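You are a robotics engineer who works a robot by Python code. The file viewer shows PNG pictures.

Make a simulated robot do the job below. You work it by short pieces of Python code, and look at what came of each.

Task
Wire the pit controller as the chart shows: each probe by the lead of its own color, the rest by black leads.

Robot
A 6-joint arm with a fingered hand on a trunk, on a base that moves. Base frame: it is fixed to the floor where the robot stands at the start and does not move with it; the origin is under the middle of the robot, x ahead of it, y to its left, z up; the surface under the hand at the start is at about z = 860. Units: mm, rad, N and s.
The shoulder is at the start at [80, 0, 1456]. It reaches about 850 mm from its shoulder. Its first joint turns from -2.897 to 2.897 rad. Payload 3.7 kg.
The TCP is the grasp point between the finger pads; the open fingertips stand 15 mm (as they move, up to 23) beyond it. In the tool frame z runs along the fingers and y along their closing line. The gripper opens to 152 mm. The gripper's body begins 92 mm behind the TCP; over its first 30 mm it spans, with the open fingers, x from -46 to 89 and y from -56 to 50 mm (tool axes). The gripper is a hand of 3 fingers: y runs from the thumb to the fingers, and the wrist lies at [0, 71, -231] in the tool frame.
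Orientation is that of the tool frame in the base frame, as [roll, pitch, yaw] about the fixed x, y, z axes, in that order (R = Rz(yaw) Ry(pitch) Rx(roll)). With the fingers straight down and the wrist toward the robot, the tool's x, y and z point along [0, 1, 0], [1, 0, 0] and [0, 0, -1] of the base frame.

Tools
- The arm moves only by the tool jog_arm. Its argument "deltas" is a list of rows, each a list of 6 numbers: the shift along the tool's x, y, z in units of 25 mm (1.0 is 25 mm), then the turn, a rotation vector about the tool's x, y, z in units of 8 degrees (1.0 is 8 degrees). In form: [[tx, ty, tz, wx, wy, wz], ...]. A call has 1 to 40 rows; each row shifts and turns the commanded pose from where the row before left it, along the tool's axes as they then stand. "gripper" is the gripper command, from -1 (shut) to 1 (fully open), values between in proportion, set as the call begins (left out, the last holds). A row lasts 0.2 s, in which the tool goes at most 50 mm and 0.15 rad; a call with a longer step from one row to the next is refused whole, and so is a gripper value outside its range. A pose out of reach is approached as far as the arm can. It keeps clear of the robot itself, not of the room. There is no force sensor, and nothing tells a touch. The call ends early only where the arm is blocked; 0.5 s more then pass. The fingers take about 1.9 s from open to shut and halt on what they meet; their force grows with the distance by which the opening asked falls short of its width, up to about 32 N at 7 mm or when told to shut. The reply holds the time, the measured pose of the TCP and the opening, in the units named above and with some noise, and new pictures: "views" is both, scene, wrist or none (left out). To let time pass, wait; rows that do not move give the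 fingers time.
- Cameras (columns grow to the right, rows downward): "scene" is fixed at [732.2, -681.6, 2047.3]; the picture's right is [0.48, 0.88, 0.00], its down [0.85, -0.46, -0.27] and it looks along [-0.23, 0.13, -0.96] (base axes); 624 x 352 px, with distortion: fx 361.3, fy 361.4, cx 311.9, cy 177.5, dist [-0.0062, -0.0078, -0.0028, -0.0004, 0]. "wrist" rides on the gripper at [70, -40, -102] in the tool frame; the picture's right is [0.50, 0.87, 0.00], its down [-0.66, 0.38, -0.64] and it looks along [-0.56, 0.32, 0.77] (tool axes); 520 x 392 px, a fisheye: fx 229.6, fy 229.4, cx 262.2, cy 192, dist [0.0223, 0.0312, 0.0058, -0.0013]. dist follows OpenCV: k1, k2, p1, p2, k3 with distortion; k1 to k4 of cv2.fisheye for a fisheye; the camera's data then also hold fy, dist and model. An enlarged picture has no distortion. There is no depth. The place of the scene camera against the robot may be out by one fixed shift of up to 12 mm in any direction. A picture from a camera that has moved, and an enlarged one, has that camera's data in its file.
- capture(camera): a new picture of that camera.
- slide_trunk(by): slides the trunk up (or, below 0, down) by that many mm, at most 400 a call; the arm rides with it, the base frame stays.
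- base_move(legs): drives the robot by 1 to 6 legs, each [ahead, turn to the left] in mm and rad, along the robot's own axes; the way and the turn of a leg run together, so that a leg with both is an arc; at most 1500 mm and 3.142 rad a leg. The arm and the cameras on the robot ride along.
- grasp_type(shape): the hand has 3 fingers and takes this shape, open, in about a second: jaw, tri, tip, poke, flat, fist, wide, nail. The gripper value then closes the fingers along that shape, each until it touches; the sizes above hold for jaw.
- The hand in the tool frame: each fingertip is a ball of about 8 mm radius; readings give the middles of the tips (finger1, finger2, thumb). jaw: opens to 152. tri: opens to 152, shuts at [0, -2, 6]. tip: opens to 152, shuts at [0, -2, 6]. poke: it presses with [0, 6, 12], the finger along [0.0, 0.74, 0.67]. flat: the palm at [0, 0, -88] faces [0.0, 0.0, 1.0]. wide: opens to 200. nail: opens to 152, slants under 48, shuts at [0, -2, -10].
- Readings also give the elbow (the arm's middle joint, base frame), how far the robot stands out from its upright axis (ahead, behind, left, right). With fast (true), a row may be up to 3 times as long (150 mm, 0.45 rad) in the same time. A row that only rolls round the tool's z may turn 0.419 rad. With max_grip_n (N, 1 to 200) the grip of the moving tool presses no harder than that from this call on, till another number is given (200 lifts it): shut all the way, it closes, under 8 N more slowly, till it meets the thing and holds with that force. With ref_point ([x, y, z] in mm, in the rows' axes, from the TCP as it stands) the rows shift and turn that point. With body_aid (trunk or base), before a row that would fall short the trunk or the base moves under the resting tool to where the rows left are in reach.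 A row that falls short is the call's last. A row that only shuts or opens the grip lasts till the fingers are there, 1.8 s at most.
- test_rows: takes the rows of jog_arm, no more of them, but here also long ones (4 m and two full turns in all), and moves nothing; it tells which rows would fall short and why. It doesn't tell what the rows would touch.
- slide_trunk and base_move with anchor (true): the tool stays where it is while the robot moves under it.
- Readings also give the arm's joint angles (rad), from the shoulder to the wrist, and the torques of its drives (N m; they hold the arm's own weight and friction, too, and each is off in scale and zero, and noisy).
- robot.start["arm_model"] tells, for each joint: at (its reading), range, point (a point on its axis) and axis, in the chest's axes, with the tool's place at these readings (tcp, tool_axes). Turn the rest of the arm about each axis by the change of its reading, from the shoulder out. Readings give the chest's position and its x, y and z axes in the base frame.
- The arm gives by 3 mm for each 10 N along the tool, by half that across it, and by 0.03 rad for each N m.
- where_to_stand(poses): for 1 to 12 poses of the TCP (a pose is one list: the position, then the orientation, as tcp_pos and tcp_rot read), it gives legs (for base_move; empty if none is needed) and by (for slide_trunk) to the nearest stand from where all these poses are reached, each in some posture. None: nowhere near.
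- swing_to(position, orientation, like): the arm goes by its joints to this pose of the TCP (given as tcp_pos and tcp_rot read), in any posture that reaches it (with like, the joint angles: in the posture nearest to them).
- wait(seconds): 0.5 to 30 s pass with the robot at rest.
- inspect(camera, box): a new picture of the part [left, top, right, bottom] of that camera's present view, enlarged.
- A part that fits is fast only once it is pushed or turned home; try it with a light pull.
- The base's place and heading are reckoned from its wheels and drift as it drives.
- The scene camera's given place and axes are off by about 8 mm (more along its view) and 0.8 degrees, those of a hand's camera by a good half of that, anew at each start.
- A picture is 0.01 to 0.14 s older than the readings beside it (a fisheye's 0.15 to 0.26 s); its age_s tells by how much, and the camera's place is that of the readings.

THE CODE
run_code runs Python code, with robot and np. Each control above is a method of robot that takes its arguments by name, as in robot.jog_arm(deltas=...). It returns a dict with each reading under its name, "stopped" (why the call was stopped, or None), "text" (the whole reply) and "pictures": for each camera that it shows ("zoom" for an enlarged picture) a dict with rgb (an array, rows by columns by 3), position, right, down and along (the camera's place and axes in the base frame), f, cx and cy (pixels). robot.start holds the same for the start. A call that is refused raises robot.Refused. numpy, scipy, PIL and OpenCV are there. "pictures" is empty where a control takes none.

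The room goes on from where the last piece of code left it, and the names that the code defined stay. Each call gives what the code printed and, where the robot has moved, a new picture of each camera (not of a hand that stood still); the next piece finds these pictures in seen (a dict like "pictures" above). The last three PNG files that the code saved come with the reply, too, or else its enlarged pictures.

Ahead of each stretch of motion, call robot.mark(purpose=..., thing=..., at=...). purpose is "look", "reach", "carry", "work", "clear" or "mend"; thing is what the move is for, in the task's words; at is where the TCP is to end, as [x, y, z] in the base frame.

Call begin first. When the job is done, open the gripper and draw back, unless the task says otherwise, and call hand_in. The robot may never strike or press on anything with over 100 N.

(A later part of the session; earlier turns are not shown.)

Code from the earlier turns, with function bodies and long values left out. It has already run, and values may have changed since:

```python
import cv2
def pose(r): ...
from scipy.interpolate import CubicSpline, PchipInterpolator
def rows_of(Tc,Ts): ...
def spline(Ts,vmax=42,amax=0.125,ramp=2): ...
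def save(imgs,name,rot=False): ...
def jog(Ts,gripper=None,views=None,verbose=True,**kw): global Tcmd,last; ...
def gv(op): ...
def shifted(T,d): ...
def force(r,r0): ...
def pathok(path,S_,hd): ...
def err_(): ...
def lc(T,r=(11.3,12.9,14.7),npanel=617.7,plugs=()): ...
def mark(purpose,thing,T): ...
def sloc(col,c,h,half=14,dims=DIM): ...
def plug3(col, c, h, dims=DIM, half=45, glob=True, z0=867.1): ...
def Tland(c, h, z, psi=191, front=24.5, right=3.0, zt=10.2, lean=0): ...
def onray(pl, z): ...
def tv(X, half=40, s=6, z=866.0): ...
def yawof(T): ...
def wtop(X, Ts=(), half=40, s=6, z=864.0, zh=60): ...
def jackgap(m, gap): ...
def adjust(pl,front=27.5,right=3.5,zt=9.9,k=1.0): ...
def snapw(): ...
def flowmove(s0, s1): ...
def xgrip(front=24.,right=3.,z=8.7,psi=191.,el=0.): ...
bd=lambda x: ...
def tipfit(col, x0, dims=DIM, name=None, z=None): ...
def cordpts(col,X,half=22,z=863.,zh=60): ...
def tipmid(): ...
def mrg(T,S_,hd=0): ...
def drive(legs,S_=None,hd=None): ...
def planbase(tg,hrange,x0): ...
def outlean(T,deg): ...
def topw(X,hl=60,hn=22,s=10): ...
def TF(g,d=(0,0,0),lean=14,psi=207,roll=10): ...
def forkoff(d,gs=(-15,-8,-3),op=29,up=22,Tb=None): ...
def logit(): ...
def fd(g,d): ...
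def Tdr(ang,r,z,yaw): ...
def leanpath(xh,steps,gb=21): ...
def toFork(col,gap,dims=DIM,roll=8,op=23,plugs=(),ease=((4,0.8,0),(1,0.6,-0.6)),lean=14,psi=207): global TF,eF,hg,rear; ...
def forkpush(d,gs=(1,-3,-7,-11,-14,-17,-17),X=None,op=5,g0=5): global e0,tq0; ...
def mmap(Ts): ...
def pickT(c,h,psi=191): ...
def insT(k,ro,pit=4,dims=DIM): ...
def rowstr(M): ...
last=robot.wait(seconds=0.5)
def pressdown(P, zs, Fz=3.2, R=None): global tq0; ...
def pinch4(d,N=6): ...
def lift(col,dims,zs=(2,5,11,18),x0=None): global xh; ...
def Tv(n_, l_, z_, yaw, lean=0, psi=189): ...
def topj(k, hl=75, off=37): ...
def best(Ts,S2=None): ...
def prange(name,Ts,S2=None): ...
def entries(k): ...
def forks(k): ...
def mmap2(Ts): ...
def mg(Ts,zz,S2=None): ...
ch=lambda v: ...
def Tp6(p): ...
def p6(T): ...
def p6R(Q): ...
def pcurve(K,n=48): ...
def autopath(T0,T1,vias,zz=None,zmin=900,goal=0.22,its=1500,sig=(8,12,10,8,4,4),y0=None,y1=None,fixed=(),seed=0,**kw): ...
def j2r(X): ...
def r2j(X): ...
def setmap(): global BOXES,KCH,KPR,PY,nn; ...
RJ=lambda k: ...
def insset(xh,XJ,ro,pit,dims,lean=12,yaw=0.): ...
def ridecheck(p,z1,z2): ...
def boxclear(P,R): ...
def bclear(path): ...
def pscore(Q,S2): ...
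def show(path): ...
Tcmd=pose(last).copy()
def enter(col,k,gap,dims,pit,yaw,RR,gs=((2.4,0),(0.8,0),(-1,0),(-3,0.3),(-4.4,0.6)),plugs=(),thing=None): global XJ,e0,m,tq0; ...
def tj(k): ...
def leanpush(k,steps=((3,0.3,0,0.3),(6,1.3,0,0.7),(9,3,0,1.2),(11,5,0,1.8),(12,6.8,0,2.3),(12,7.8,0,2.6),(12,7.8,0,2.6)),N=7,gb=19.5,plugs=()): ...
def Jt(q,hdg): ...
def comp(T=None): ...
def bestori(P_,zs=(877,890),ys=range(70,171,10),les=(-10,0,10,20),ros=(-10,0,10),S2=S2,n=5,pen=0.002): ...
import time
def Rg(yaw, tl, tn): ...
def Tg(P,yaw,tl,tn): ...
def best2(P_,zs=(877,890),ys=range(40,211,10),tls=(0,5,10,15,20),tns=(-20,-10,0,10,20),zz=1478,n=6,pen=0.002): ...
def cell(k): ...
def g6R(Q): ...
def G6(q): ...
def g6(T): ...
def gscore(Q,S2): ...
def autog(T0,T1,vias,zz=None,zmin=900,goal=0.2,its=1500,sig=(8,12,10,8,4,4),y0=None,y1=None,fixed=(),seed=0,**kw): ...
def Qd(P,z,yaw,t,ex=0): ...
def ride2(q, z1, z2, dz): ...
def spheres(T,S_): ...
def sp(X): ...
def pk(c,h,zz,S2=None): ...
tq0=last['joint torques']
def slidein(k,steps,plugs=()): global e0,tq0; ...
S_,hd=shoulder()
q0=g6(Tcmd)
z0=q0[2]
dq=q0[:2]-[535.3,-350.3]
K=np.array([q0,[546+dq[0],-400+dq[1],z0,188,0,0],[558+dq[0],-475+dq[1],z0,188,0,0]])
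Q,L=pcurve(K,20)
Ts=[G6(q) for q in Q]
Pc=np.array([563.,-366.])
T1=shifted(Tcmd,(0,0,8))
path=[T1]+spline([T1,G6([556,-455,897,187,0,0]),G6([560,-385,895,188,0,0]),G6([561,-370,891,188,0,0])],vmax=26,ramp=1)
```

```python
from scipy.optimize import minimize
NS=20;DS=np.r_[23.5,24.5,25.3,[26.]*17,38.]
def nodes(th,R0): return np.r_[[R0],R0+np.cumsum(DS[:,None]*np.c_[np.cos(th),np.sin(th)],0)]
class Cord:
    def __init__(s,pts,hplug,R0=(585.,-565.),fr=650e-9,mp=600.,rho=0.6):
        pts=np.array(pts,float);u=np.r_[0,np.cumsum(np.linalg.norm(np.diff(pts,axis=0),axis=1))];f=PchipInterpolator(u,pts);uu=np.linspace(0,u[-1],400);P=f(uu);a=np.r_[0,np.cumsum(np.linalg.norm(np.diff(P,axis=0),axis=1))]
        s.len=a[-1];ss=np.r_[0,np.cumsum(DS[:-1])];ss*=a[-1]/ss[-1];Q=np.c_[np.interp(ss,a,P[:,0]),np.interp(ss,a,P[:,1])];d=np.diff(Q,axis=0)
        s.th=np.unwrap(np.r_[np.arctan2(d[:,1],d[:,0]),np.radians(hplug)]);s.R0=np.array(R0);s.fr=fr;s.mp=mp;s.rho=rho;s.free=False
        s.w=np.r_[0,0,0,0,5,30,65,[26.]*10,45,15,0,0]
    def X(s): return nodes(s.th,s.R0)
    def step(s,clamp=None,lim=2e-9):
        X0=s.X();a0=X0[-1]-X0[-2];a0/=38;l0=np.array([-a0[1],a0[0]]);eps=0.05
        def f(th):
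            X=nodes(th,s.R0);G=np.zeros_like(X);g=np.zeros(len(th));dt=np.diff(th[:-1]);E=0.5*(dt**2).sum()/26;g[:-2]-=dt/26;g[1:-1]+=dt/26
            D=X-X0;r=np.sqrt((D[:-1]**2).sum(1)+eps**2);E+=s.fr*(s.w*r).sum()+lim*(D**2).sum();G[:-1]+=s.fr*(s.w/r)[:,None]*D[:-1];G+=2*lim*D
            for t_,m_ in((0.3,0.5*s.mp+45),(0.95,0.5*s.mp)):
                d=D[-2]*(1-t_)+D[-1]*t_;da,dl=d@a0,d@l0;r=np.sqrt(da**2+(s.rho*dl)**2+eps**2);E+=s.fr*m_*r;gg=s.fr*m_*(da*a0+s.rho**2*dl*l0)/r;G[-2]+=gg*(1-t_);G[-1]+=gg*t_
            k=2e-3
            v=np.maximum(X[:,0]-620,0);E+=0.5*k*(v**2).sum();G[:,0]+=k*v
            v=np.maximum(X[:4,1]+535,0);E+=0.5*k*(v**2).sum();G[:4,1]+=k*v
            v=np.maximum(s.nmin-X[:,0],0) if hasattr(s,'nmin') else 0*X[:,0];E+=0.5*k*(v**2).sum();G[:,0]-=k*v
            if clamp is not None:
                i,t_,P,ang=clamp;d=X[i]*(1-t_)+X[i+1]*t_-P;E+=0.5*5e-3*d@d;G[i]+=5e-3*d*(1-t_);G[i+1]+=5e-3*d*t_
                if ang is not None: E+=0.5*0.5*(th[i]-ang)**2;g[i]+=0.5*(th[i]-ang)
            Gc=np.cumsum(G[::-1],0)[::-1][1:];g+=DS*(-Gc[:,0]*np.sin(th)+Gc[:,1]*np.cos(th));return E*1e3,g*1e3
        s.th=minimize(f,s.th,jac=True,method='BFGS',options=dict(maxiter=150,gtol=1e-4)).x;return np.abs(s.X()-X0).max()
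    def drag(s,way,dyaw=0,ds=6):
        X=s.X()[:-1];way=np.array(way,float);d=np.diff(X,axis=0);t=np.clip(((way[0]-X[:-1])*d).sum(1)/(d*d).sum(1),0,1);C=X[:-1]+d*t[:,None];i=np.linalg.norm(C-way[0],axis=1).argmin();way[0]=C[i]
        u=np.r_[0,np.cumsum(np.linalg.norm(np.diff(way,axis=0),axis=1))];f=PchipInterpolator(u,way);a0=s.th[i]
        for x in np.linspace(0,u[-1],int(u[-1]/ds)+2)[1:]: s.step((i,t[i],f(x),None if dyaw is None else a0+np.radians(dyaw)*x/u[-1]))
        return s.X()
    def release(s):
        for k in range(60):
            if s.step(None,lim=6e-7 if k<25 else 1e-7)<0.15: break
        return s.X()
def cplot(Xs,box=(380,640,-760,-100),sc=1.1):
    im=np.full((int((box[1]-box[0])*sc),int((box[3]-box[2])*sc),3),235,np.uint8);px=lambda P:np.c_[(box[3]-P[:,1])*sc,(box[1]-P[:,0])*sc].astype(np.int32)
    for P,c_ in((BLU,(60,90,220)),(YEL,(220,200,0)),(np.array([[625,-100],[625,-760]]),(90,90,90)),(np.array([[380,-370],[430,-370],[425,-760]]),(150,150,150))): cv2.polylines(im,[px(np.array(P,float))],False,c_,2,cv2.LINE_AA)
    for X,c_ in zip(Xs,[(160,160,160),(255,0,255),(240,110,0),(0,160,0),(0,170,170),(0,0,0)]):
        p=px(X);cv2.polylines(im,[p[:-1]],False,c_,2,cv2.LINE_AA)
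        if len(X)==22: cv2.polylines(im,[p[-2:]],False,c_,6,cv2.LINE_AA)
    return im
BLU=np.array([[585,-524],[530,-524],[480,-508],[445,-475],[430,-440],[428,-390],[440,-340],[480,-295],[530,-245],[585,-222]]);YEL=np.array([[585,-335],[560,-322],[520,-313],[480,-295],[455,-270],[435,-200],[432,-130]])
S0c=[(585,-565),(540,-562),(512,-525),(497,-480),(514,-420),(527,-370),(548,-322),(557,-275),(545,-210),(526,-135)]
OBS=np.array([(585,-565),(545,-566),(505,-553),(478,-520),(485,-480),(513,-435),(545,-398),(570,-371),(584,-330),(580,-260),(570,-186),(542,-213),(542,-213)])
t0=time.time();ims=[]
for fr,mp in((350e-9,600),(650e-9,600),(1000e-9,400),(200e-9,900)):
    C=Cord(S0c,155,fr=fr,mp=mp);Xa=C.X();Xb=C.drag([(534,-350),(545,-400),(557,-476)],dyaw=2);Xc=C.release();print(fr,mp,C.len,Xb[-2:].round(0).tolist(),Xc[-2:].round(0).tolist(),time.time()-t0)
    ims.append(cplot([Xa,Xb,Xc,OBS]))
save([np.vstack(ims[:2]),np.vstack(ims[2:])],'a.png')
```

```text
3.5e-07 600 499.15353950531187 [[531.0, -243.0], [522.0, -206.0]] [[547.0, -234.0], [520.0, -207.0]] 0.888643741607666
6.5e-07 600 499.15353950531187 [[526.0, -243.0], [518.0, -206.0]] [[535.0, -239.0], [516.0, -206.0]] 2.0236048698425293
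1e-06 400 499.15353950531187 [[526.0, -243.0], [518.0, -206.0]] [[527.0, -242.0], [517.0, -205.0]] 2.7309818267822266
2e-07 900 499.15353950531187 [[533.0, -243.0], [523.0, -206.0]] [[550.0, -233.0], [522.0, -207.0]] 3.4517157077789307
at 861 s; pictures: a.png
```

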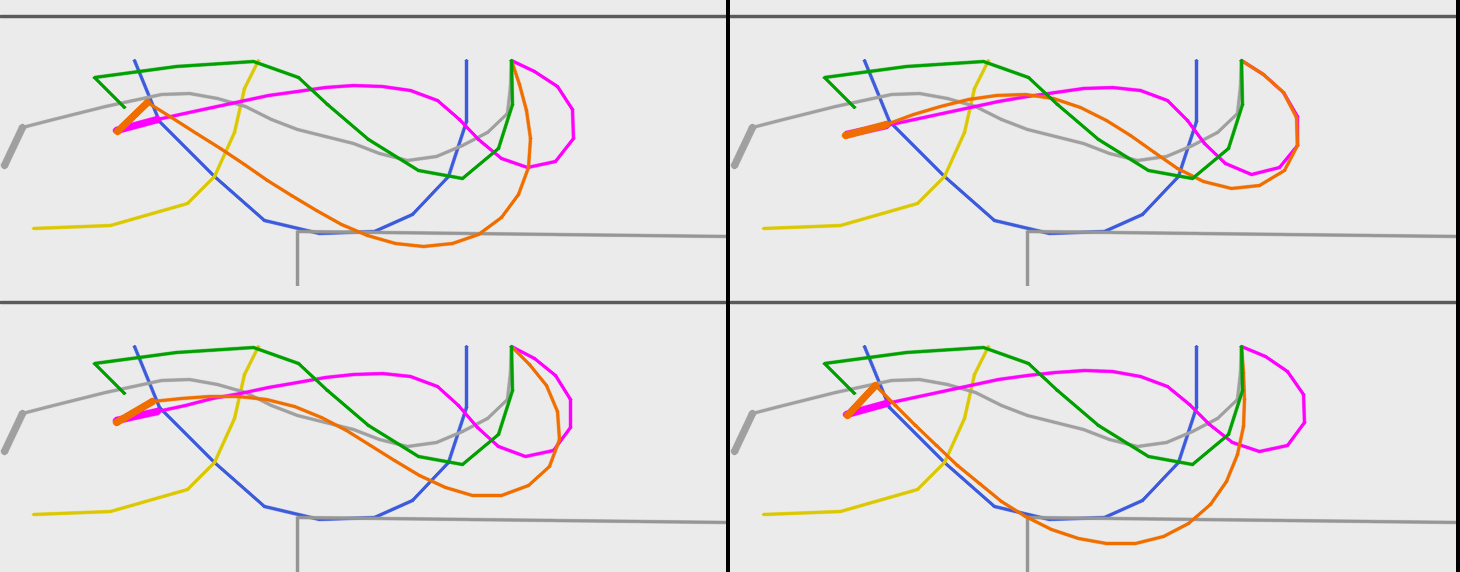

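```python
for qq in([566,-379,877,173,0,0],[520,-420,877,175,0,0],[480,-455,877,175,0,0],[462,-470,877,175,0,0],[462,-470,877,165,0,0],[462,-470,877,185,0,0],[462,-470,877,175,-4,0],[455,-460,877,175,0,0]):
    m_,cc,cp,cw,q,j=pathok([G6(qq)],S_,hd);print(qq,m_.round(2),cc.round(0),lc(G6(qq),r=(7,7,7),npanel=625.,plugs=(-335,)));
spheres(G6([462,-470,877,175,0,0]),S_)
save([wtop((480,-460),[(G6([462,-470,877,175,0,0]),6.7)],90,4,z=863,zh=150)],'a.png')
```

```text
[566, -379, 877, 173, 0, 0] [0.4] [70.] [ 3.6  2.8 13.8]
[520, -420, 877, 175, 0, 0] [0.5] [30.] [50.2  2.8 60.1]
[480, -455, 877, 175, 0, 0] [0.5] [14.] [ 90.2   2.8 110.5]
[462, -470, 877, 175, 0, 0] [0.5] [-1.] [108.2   2.8 133.2]
[462, -470, 877, 165, 0, 0] [0.5] [4.] [105.5   2.8 137.3]
[462, -470, 877, 185, 0, 0] [0.3] [-8.] [112.1   2.8 130.6]
[462, -470, 877, 175, -4, 0] [0.5] [7.] [105.3   2.4 131.1]
[455, -460, 877, 175, 0, 0] [0.4] [-4.] [115.2   2.8 130.3]
  part 8 [ 426. -334. 1095.] gap -1 to [ 399. -365. 1106.]
  part 9 [ 447. -367. 1101.] gap 1 to [ 406. -366. 1121.]
  part 10 [ 468. -400. 1108.] gap 11 to [ 412. -397. 1135.]
at 861 s; pictures: a.png
```

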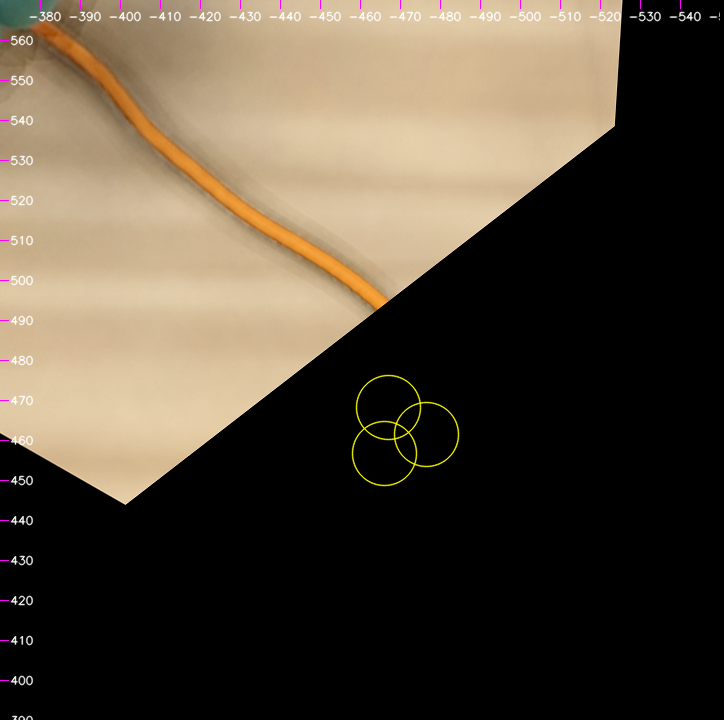

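```python
P=np.array([565.8,-379.])
mark('work','orange lead cord',G6([466,-473,877,166,-5,0]))
e=err_();Tq=shifted(G6([*P,889,173,0,0]),-e)
path=spline([Tcmd,Tq],vmax=9,amax=0.09,ramp=1);assert show(path);jog(path,verbose=False)
pressdown(P,(883,879.5,877.8,876.4,875))
q0=g6(Tcmd);z0=q0[2];dq=q0[:2]-P
K=np.array([q0,[518+dq[0],-424+dq[1],z0,171,-2,0],[465+dq[0],-474+dq[1],z0,166,-5,0]])
Q,L=pcurve(K,20);Ts=[G6(q) for q in Q];Ts[0]=Tcmd.copy()
path=spline(Ts,vmax=13,ramp=1);assert show(path)
jog(path,gripper=-1);print(force(last,tq0))
save([tv((490,-430),230,2.1,z=863)],'a.png')
```

```text
rows 4 margin 0.34 at 3 chart 71 probes 123 wall 279 jump 0.07 q end [0.34, -0.15, -0.0, 2.07, -0.67, -1.67, -2.0]
z 879.5 [ 566.7 -378.5  879. ] [0.2 0.2 0.9]
z 877.8 [ 567.6 -379.2  878.3] [-0.  -0.2  0.5]
z 876.4 [ 567.3 -377.3  877.5] [-0.5  0.8  1.9]
z 875.0 [ 567.1 -377.1  877.1] [ 1.3 -1.8 -5.6]
rows 12 margin 0.39 at 0 chart 14 probes 117 wall 283 jump 0.05 q end [0.85, -0.16, -0.0, 2.02, -0.6, -1.45, -2.31]
stopped None | tcp(t) [ 467.1 -472.7  876.1] err(t) [ 3.   2.4 -0.1] roterr deg [ 0.3 -0.4 -0.2] open 0.0 t 867.7
[-2.  -2.1 -3.2]
at 868 s; pictures: scene, wrist, a.png
```

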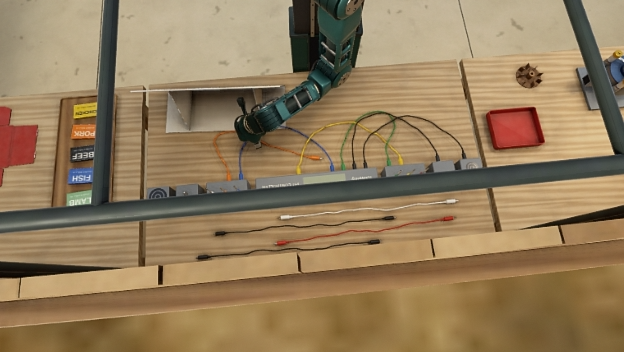

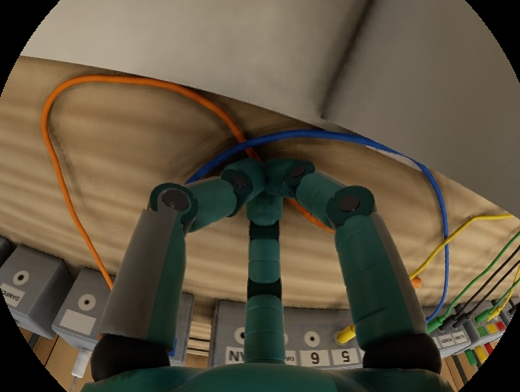

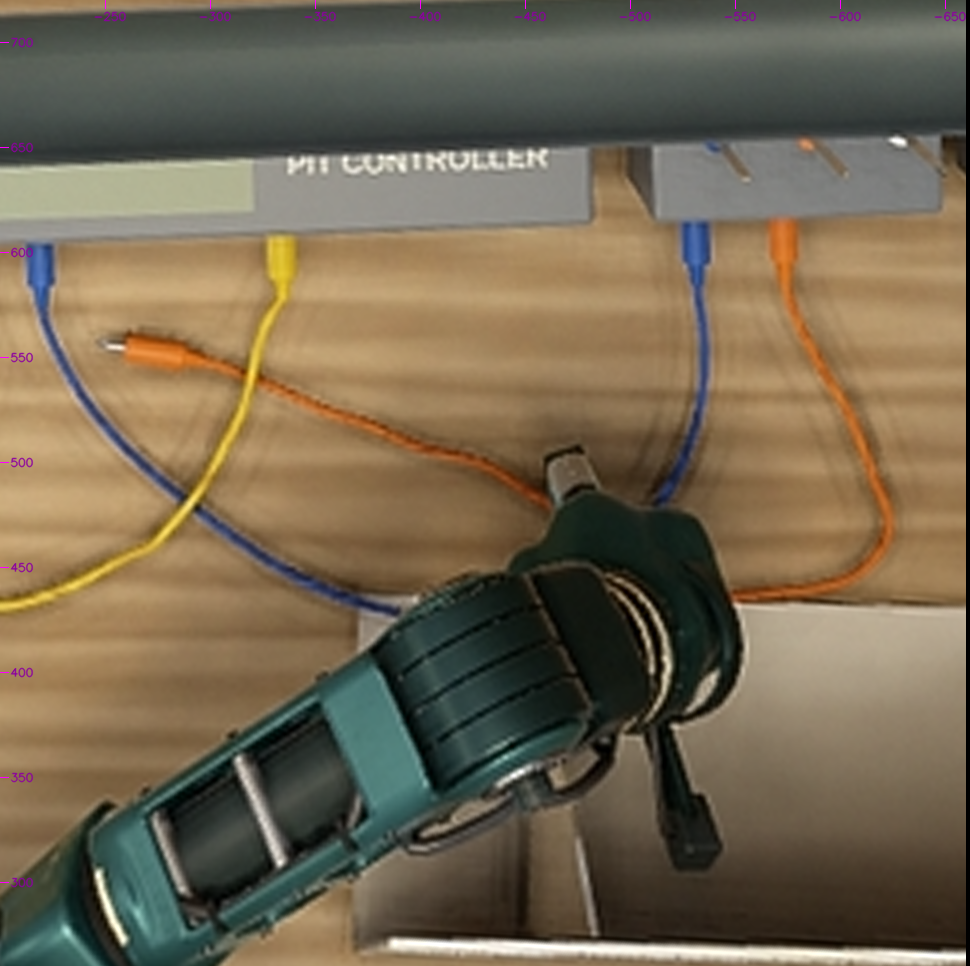

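```python
mark('reach','orange lead cord',G6([532,-350,877,186,0,0]))
path=[shifted(Tcmd,(0.5,0.5,z_)) for z_ in(1.5,2.5,3.3,4.2,7)]
path+=spline([path[-1],G6([480,-450,897,172,-3,0]),G6([505,-400,897,180,0,0])],vmax=24,ramp=1);assert show(path)
jog(path)
save([tv((490,-430),230,2.1,z=863)],'a.png')
```

```text
rows 10 margin 0.34 at 9 chart 13 probes 135 wall 348 jump 0.08 q end [0.58, -0.3, -0.0, 2.22, -0.55, -1.48, -2.28]
stopped None | tcp(t) [ 507.5 -398.   895.5] err(t) [ 2.5  2.  -1.5] roterr deg [ 0.1 -0.  -0.3] open 0.0 t 870.1
at 870 s; pictures: scene, wrist, a.png
```

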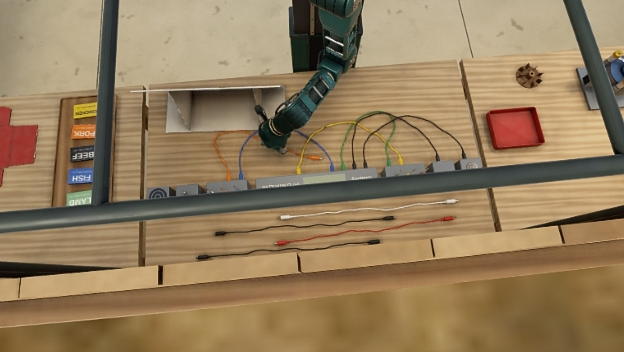

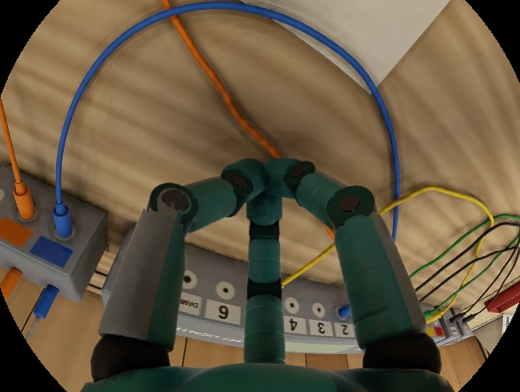

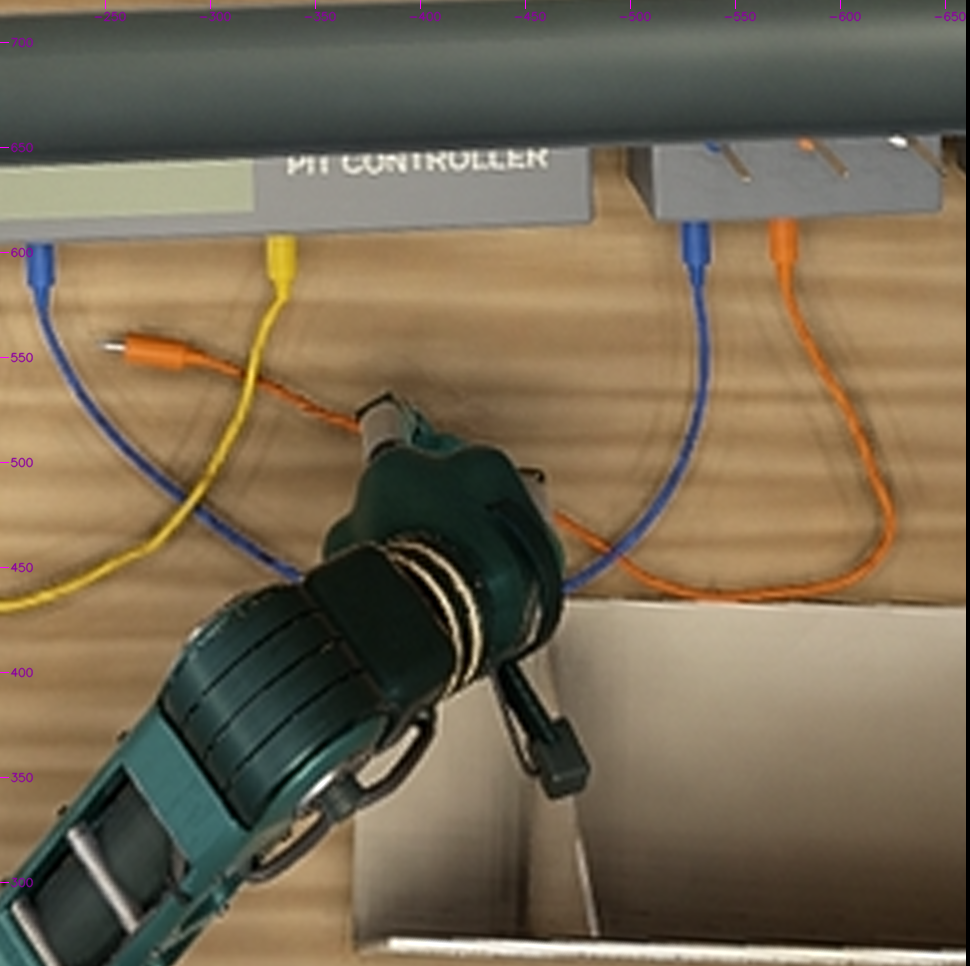

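```python
S1c=OBS[:-2];S2c=[(585,-565),(550,-580),(510,-603),(468,-617),(440,-595),(431,-545),(447,-495),(472,-460),(497,-420),(505,-395),(522,-355),(536,-322),(545,-297)]
for fr,mp,rho in((300e-9,600,0.6),(650e-9,600,0.6),(650e-9,600,0.3),(1200e-9,400,0.6)):
    C=Cord(S1c,-135,fr=fr,mp=mp,rho=rho);C.nmin=430;Xb=C.drag([(565,-378),(518,-424),(467,-473)],dyaw=-7);print(fr,mp,rho,Xb[-2].round(0),np.degrees(C.th[-2:]).round(0)%360,end=' | ')
    Xc=C.release();print(Xc[-2].round(0),np.degrees(C.th[-2:]).round(0)%360)
ims=[]
for way,dy in(([(522,-353),(522,-408),(472,-442)],-15),([(522,-353),(535,-395),(515,-425),(462,-425)],-25),([(522,-353),(545,-400),(520,-418),(458,-405)],-40),([(522,-353),(510,-400),(462,-440)],-20)):
    C=Cord(S2c,84,fr=800e-9,mp=500,rho=0.5);C.nmin=430;Xa=C.X();Xb=C.drag(way,dyaw=dy);print(way,Xb[-2].round(0),np.degrees(C.th[-2:]).round(0)%360,end=' | ');Xc=C.release();print(Xc[-2].round(0),np.degrees(C.th[-2:]).round(0)%360)
    ims.append(cplot([Xa,Xb,Xc]))
save([np.vstack(ims[:2]),np.vstack(ims[2:])],'a.png')
```

```text
3e-07 600 0.6 [ 541. -279.] [78. 83.] | [ 550. -279.] [61. 98.]
6.5e-07 600 0.6 [ 535. -276.] [78. 80.] | [ 536. -276.] [80. 81.]
6.5e-07 600 0.3 [ 527. -274.] [81. 83.] | [ 533. -274.] [76. 95.]
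1.2e-06 400 0.6 [ 535. -276.] [78. 80.] | [ 535. -276.] [79. 80.]
[(522, -353), (522, -408), (472, -442)] [ 514. -384.] [56. 61.] | [ 514. -384.] [53. 61.]
[(522, -353), (535, -395), (515, -425), (462, -425)] [ 514. -375.] [44. 48.] | [ 508. -368.] [49. 31.]
[(522, -353), (545, -400), (520, -418), (458, -405)] [ 519. -368.] [32. 39.] | [ 511. -349.] [47.  5.]
[(522, -353), (510, -400), (462, -440)] [ 506. -384.] [54. 62.] | [ 506. -383.] [48. 62.]
at 870 s; pictures: a.png
```

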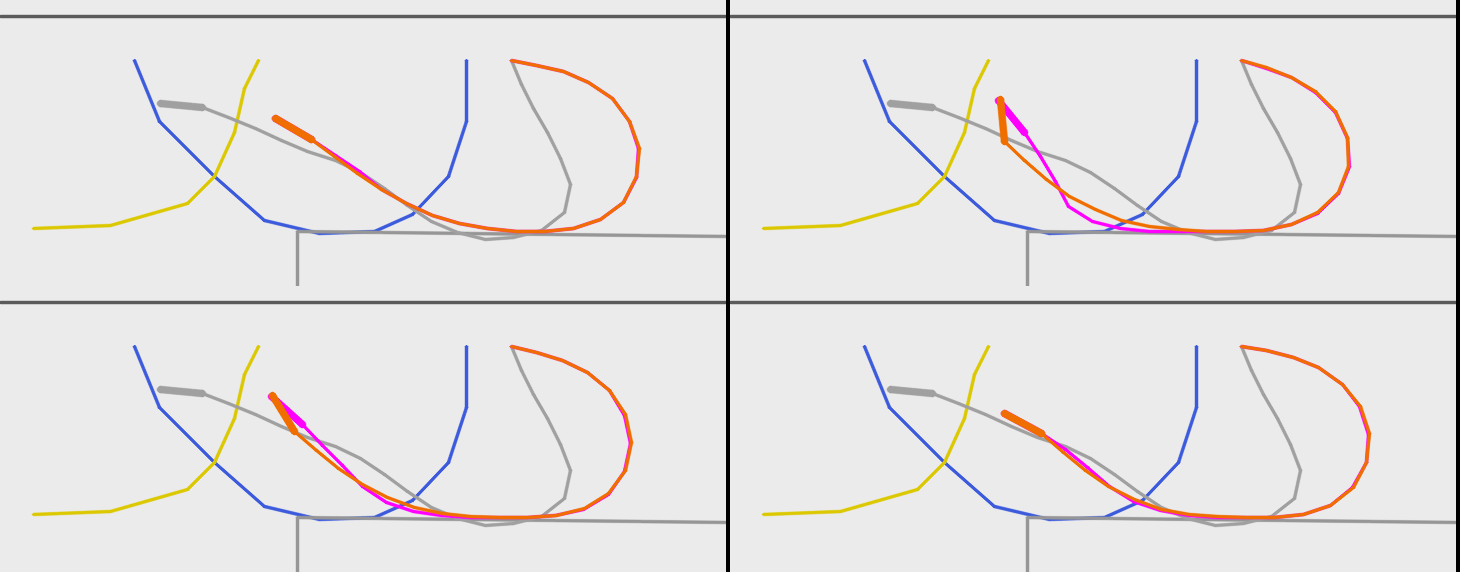

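```python
ims=[]
for way,dy in(([(522,-353),(547,-425),(522,-452),(458,-440)],-37),([(522,-353),(547,-420),(525,-447),(460,-430)],-37)):
  for fr,mp in((800e-9,500),(400e-9,700)):
    C=Cord(S2c,84,fr=fr,mp=mp,rho=0.5);C.nmin=432;Xa=C.X();Xb=C.drag(way,dyaw=dy);print(way,Xb[-2].round(0),np.degrees(C.th[-2:]).round(0)%360,end=' | ');Xc=C.release();print(Xc[-2].round(0),np.degrees(C.th[-2:]).round(0)%360)
    ims.append(cplot([Xa,Xb,Xc]))
save([np.vstack(ims[:2]),np.vstack(ims[2:])],'a.png')
for qq in([547,-425,877,190,0,0],[522,-452,877,172,0,0],[490,-450,877,158,-2,0],[459,-438,877,150,-4,0],[459,-438,877,150,0,0]):
    m_,cc,cp,cw,q,j=pathok([G6(qq)],S_,hd);print(qq,m_.round(2),cc.round(0))
P,hc=cordpts('orange',(503,-405),half=25)
save([wtop((510,-390),[],80,4,z=863,zh=130),tv((513,-390),80,4,z=863)],'b.png')
```

```text
[(522, -353), (547, -425), (522, -452), (458, -440)] [ 519. -402.] [32. 36.] | [ 512. -384.] [48.  5.]
[(522, -353), (547, -425), (522, -452), (458, -440)] [ 519. -403.] [31. 33.] | [ 513. -383.] [ 52. 359.]
[(522, -353), (547, -420), (525, -447), (460, -430)] [ 521. -393.] [31. 34.] | [ 515. -376.] [46.  4.]
[(522, -353), (547, -420), (525, -447), (460, -430)] [ 522. -393.] [30. 31.] | [ 516. -374.] [ 51. 358.]
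[547, -425, 877, 190, 0, 0] [0.5] [48.]
[522, -452, 877, 172, 0, 0] [0.6] [36.]
[490, -450, 877, 158, -2, 0] [0.4] [10.]
[459, -438, 877, 150, -4, 0] [0.3] [-13.]
[459, -438, 877, 150, 0, 0] [0.4] [-14.]
cord at [ 497.6 -403.3] dir 73 5926
at 870 s; pictures: a.png, b.png
```

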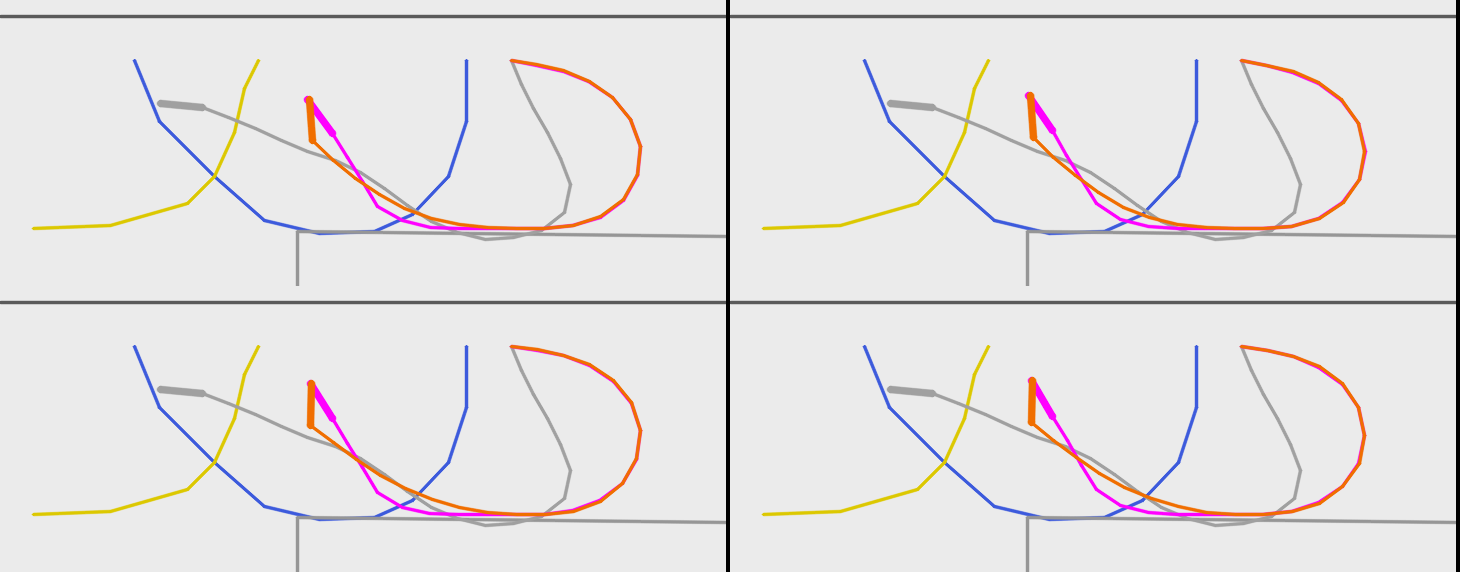

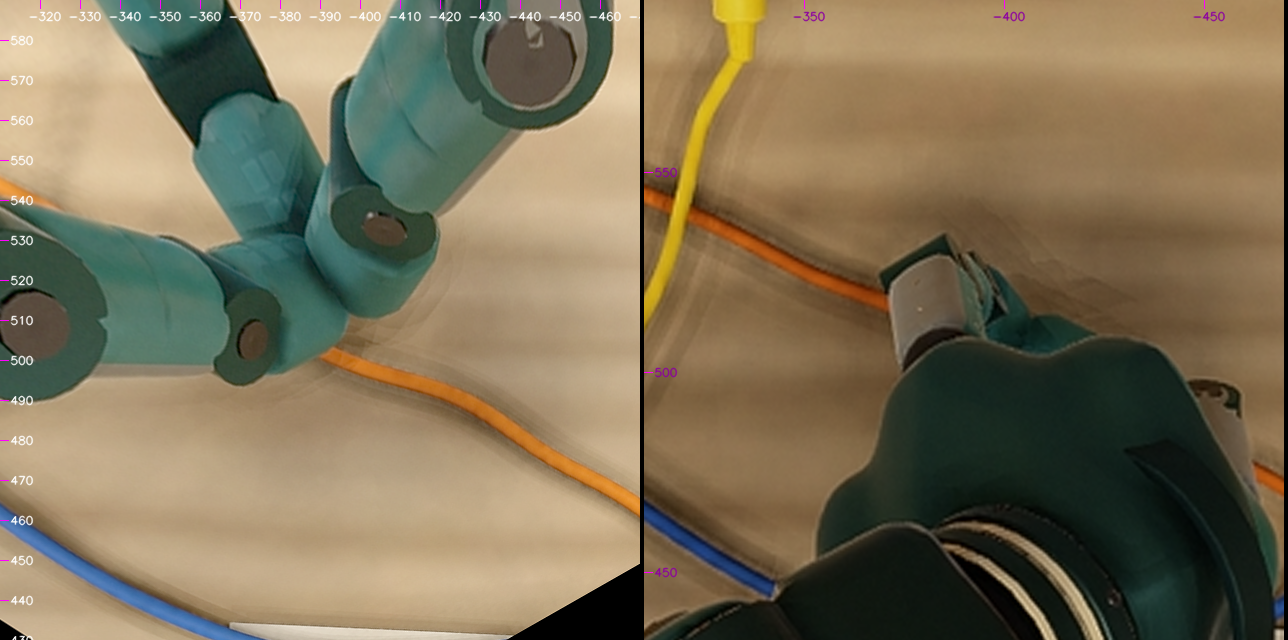

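```python
spheres(G6([459,-438,877,150,-4,0]),S_)
for P_ in((459,-438),(466,-438),(472,-440),(466,-425),(460,-415)):
    print(P_,' '.join('%d/%d:%3.0f'%(y,tl,min(pathok([G6([*P_,877,y,tl,0]),G6([*P_,890,y,tl,0])],S_,hd)[1])) for y in(150,160,168,176) for tl in(0,-6)))
```

```text
part 13 [ 384. -438.  995.] gap -13 to [ 374. -431. 1000.]
  part 11 [ 467. -438.  992.] gap 21 to [ 395. -431.  980.]
  part 14 [ 463. -438.  932.] gap 26 to [ 395. -431.  940.]
(459, -438) 150/0:-18 150/-6:-10 160/0: -4 160/-6:  1 168/0:  7 168/-6: 11 176/0:  0 176/-6: 17
(466, -438) 150/0:-14 150/-6: -8 160/0: -2 160/-6:  1 168/0:  9 168/-6: 11 176/0:  6 176/-6: 21
(472, -440) 150/0:-12 150/-6: -6 160/0: -0 160/-6:  4 168/0: 10 168/-6: 14 176/0:  8 176/-6: 24
(466, -425) 150/0:-16 150/-6: -8 160/0:-12 160/-6: -7 168/0: -3 168/-6:  0 176/0:  6 176/-6:  9
(460, -415) 150/0:-10 150/-6: -4 160/0:-21 160/-6:-10 168/0:-13 168/-6: -7 176/0: -2 176/-6:  0
at 870 s; pictures: none, as the robot has not moved
```

```python
for way,dy in(([(520,-353),(547,-425),(522,-454),(460,-442)],-28),([(520,-353),(547,-425),(522,-454),(460,-442)],-17)):
    C=Cord(S2c,84,fr=600e-9,mp=600,rho=0.5);C.nmin=432;Xb=C.drag(way,dyaw=dy);print(way,Xb[-2].round(0),np.degrees(C.th[-2:]).round(0)%360,end=' | ');Xc=C.release();print(Xc[-2].round(0),np.degrees(C.th[-2:]).round(0)%360)
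Pc=np.array([519.,-353.]);e=err_()
path=spline([Tcmd,shifted(G6([514,-368,895,192,0,0]),-e),shifted(G6([Pc[0]+3,Pc[1]+2,890,197,0,0]),-e)],vmax=18,ramp=1);assert show(path);jog(path)
P,hc=cordpts('orange',Pc,half=25)
save([wtop(Pc,[(G6([*Pc,877,197,0,0]),6.7)],50,5,z=863,zh=90)],'a.png')
```

```text
[(520, -353), (547, -425), (522, -454), (460, -442)] [ 518. -398.] [36. 34.] | [ 512. -385.] [50. 10.]
[(520, -353), (547, -425), (522, -454), (460, -442)] [ 512. -392.] [40. 30.] | [ 509. -385.] [52. 17.]
rows 4 margin 0.29 at 2 chart 25 probes 151 wall 334 jump 0.07 q end [0.39, -0.39, -0.0, 2.27, -0.51, -1.39, -2.34]
stopped None | tcp(t) [ 517.  -359.1  893.5] err(t) [-2.4 -6.2  2. ] roterr deg [-0.1 -0.1 -3.2] open 0.0 t 871.1
clock: 871.1
tcp_pos: [333.2, -534.1, 893.5]
tcp_rot: [-3.14, 0.001, 2.977]
opening: 0.0
shape: tip
fingertips: [[5.6, 3.7, 6.7], [-5.4, 3.3, 5.7], [-0.1, -7.2, 6.0]]
joint angles: [0.41, -0.379, 0.0, 2.265, -0.52, -1.412, -2.316]
joint torques: [0.95, 2.39, 1.68, 5.36, -0.15, 0.53, -0.06]
elbow: [176.3, -271.3, 1075.0]
out of reach, approached as far as the arm can: row 4 (row 4: the arm would meet the robot's body; short by 9.0 mm and 0.035 rad)
joints allow a turn about the tool's z of: [0.873, 0.0]
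trunk travel left (down, up): [-767.0, 73.0]
robot x, y, heading: [165.2, -302.4, -0.452]
stands out: [306.0, 268.0, 304.0, 304.0]
chest position: [165.3, -302.9, 1405.9]
chest axes: [[0.8982, -0.4397, -0.0002], [0.4397, 0.8982, 0.0001], [0.0001, -0.0002, 1.0]]
cord at [ 519.3 -353.1] dir 66 2795
at 871 s; pictures: scene, wrist, a.png
```

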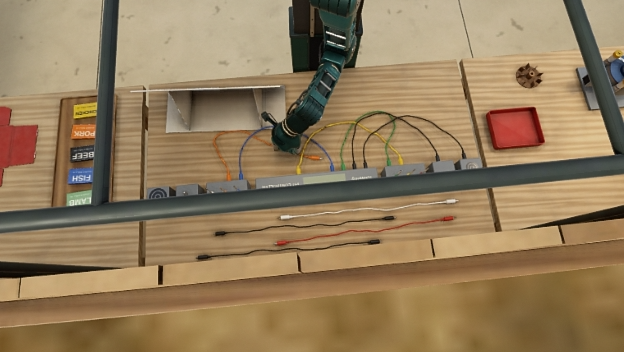

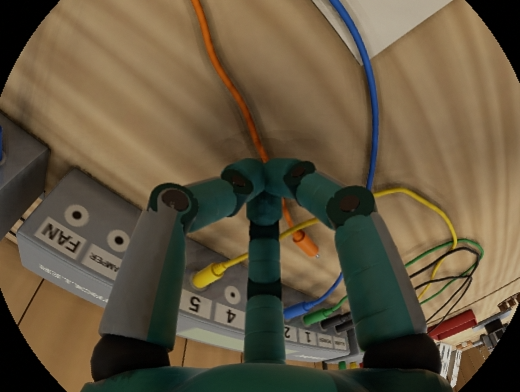

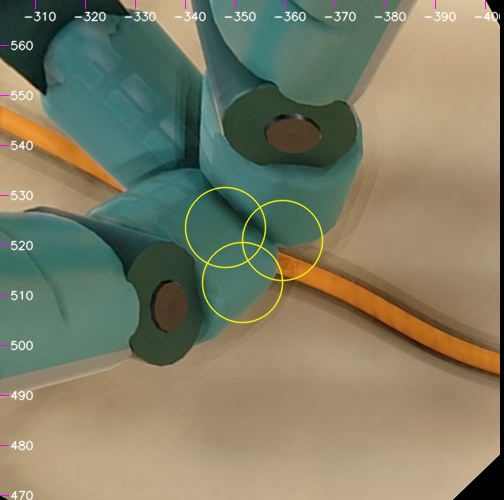

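```python
Tcmd=pose(last).copy()
def test(path):
    r=robot.test_rows(deltas=rows_of(Tcmd,path));t=r['text'];print(t[:330].replace('\n',' | '))
for qq in([520.5,-353.7,875,188,0,0],[520.5,-353.7,875,184,-2,0],[520.5,-353.7,885,188,-2,0]):
    print(qq,np.round(pathok([G6(qq)],S_,hd)[4][0],2).tolist());test([G6(qq)])
for c,h in(((535,-382),10),((535,-382),0),((525,-385),10),((535,-375),20)):
    Ts=pickT(c,h);print(c,h,np.round(pathok(Ts,S_,hd)[4][0],2).tolist());test(Ts)
```

```text
[520.5, -353.7, 875, 188, 0, 0] [0.35, -0.36, -0.0, 2.19, -0.59, -1.44, -2.15]
every row is in reach | fingertips at the last pose, as now bent (base frame): [[333.0, -527.0, 869.0], [344.0, -530.0, 869.0], [336.0, -538.0, 869.0]]
[520.5, -353.7, 875, 184, -2, 0] [0.32, -0.33, -0.0, 2.16, -0.63, -1.53, -2.09]
every row is in reach | fingertips at the last pose, as now bent (base frame): [[333.0, -527.0, 869.0], [344.0, -531.0, 869.0], [335.0, -538.0, 869.0]]
[520.5, -353.7, 885, 188, -2, 0] [0.33, -0.34, -0.0, 2.21, -0.61, -1.52, -2.18]
every row is in reach | fingertips at the last pose, as now bent (base frame): [[333.0, -527.0, 879.0], [344.0, -530.0, 879.0], [335.0, -538.0, 879.0]]
(535, -382) 10 [0.54, -0.35, -0.0, 2.18, -0.4, -1.25, -2.52]
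every row is in reach | fingertips at the last pose, as now bent (base frame): [[324.0, -554.0, 885.0], [335.0, -555.0, 885.0], [328.0, -565.0, 885.0]]
(535, -382) 0 [0.48, -0.33, -0.0, 2.16, -0.52, -1.36, -2.31]
every row is in reach | fingertips at the last pose, as now bent (base frame): [[326.0, -552.0, 885.0], [336.0, -554.0, 885.0], [328.0, -563.0, 885.0]]
(525, -385) 10 [0.59, -0.37, -0.0, 2.19, -0.37, -1.23, -2.56]
every row is in reach | fingertips at the last pose, as now bent (base frame): [[313.0, -553.0, 885.0], [324.0, -554.0, 885.0], [318.0, -563.0, 885.0]]
(535, -375) 20 [0.58, -0.38, -0.0, 2.2, -0.27, -1.17, -2.72]
would fall short: row 1 (row 1: the arm would meet the robot's body; short by 23.0 mm and 0.279 rad; another posture of the arm reaches the last pose; with body_aid the robot looks for a place from which the rows are in reach) | fingertips at the last pose, as now bent (base frame): [[325.0, -551.0, 885.0], [336.0, -549.0, 885.0],
at 871 s; pictures: scene, wrist
```

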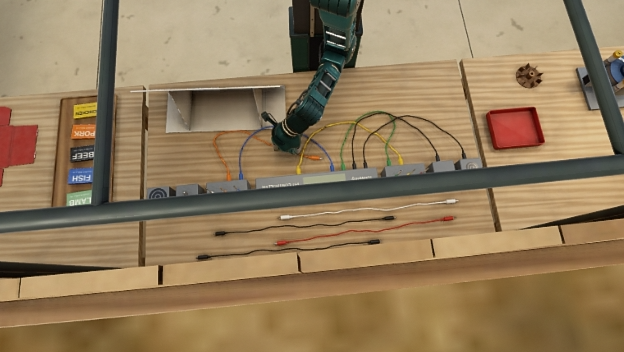

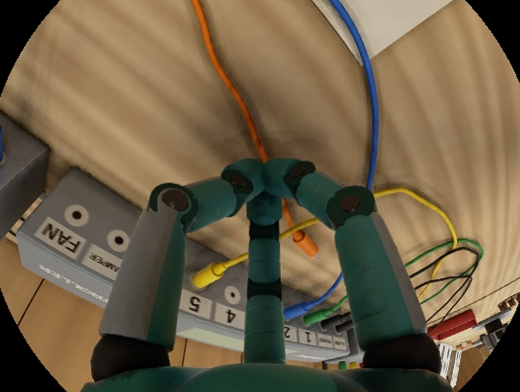

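```python
P=np.array([520.8,-353.7])
mark('work','orange lead cord',G6([461,-442,877,169,-6,0]))
jog([G6([520,-355,891,191,0,0]),G6([*P,889,188,0,0])],verbose=False)
pressdown(P,(883,879.5,877.8,876.4,875))
q0=g6(Tcmd);z0=q0[2];dq=np.r_[q0[:2]-P,0,0,0,0]
K=np.array([q0,np.array([545,-423,z0,190,0,0])+dq,np.array([521,-453,z0,178,-2,0])+dq,np.array([459,-442,z0,169,-6,0])+dq])
Q,L=pcurve(K,30);Ts=[G6(q) for q in Q];Ts[0]=Tcmd.copy()
path=spline(Ts,vmax=12,ramp=1);assert show(path);test(path)
jog(path,gripper=-1);print(force(last,tq0))
save([tv((490,-450),210,2.3,z=863)],'a.png')
```

```text
z 879.5 [ 521.1 -354.5  878.3] [-0.  -0.1  0.6]
z 877.8 [ 520.2 -353.3  878.5] [0.3 0.  1.4]
z 876.4 [ 520.3 -353.4  878. ] [ 0.7 -0.5 -1.9]
z 875.0 [ 521.1 -353.9  878.8] [ 0.6 -0.8 -4.6]
rows 16 margin 0.39 at 0 chart 14 probes 94 wall 308 jump 0.05 q end [0.76, -0.24, -0.0, 2.09, -0.62, -1.46, -2.28]
every row is in reach | fingertips at the last pose, as now bent (base frame): [[244.0, -583.0, 869.0], [253.0, -589.0, 868.0], [243.0, -594.0, 869.0]]
stopped None | tcp(t) [ 463.2 -442.9  876. ] err(t) [ 3.7 -2.1  1.2] roterr deg [ 0.2 -0.4  0.4] open 0.0 t 878.1
[-2.2  1.7 -2.4]
at 878 s; pictures: scene, wrist, a.png
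```

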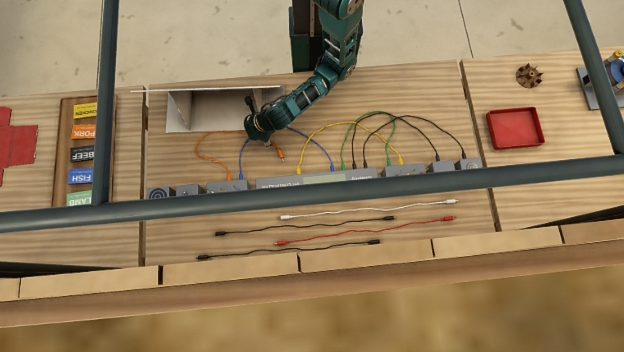

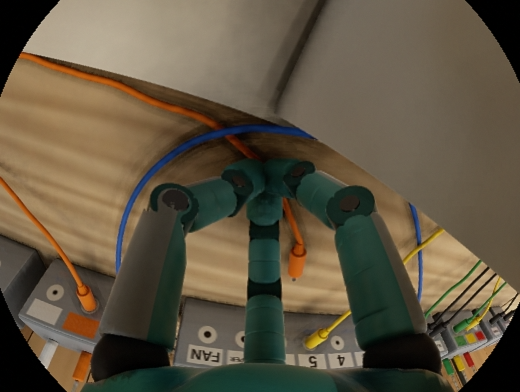

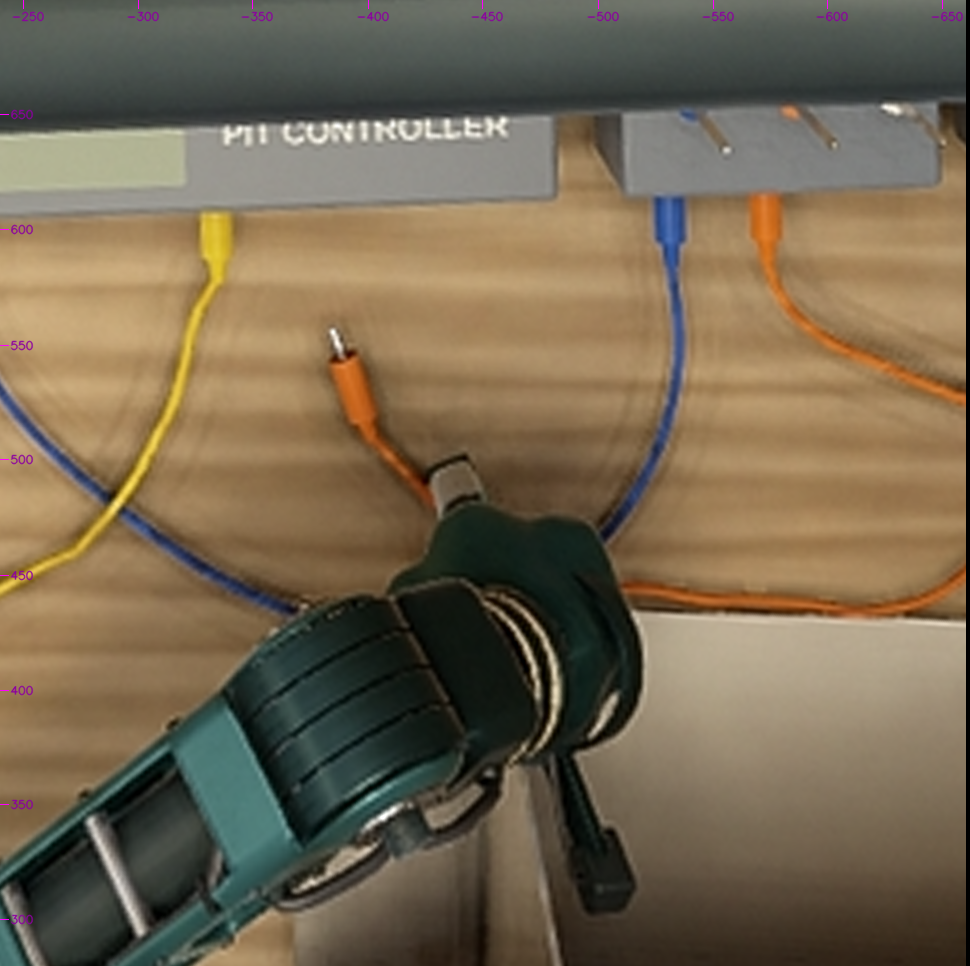

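```python
mark('reach','orange lead, left plug',pickT((524,-388),8)[0])
path=[shifted(Tcmd,(1,-0.5,z_)) for z_ in(1.5,2.8,4,5.5,9)]
path+=spline([path[-1],G6([474,-432,893,175,-4,0]),G6([484,-420,895,180,-2,0])],vmax=14,ramp=1);assert show(path)
jog(path[:5],verbose=False);jog(path[5:],gripper=gv(29))
c,h,im=sloc('orange',(529,-388),10);cr=j2r(np.r_[c,867])[:2]-[3.5,0];print(cr,h-1.5)
save([tv((510,-400),100,3,z=865),im],'a.png')
```

```text
rows 9 margin 0.35 at 8 chart 15 probes 147 wall 355 jump 0.04 q end [0.71, -0.29, -0.0, 2.21, -0.51, -1.44, -2.4]
stopped None | tcp(t) [ 484.2 -420.9  894.3] err(t) [ 0.2 -0.9 -0.7] roterr deg [-0.2  0.1  0.4] open 29.6 t 880.8
orange scene centre [ 530.6 -391.2] heading 10.2 (35, 0.03) (region [ 530.  -391.6] 10.5 )
[ 525.2 -391.2] 10.324014736867566
at 881 s; pictures: scene, wrist, a.png
```

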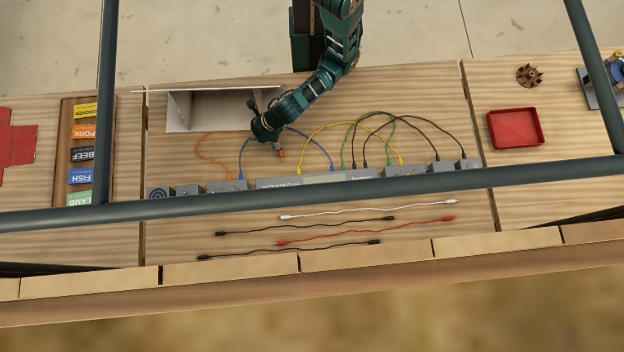

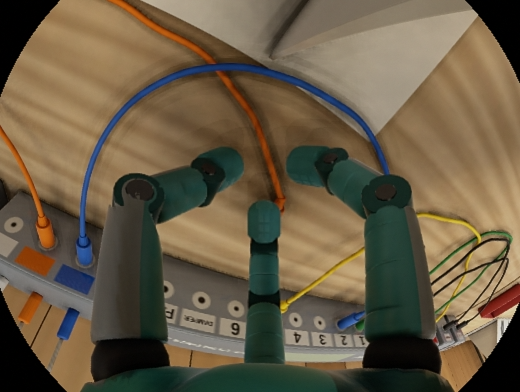

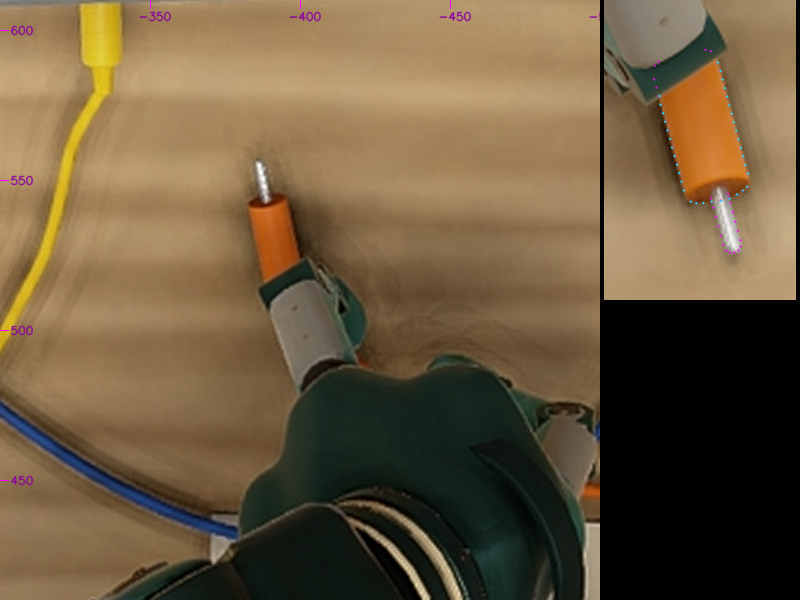

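```python
c=cr.copy();h=10.3
Th=shifted(Tland(c,h,867.1,190,26,3,10),(0,0,13));Tl=Tland(c,h,867.1,191,26,3,7)
path=spline([Tcmd,Th],vmax=14,amax=0.1,ramp=1);assert show(path)
r=robot.test_rows(deltas=rows_of(Tcmd,path+[Tl,shifted(Tl,(-3,3,18))]));print(r['text'][:200])
if r['text'].startswith('every'):
    jog(path,gripper=gv(29))
    pl=plug3('orange',c,h,z0=867.1,glob=True)
    Tl=Tland(onray(pl,867.1),pl['h'],867.1,191,26.5,3,9.5)
    save([pl['im'],wtop(pl['c']-[12,0],[(Tl,22.5),(Tl,13)],45,6,z=863,zh=80)],'a.png')
```

```text
rows 5 margin 0.33 at 4 chart 23 probes 147 wall 340 jump 0.05 q end [0.62, -0.35, -0.0, 2.24, -0.36, -1.28, -2.59]
every row is in reach
fingertips at the last pose, as now bent (base frame): [[295.0, -547.0, 886.0], [335.0, -547.0, 886.0], [314.0, -580.0, 886.0]]
stopped None | tcp(t) [ 511.4 -391.5  889.7] err(t) [-1.4 -1.1 -0.4] roterr deg [-0.2 -0.2  0.2] open 29.6 t 882.2
orange (524.0,-391.0,867.6) h 10.4 | in tool: front 26.4 right 1.7 z 22.2 psi 190.1 (43, 0.06)
at 882 s; pictures: scene, wrist, a.png
```

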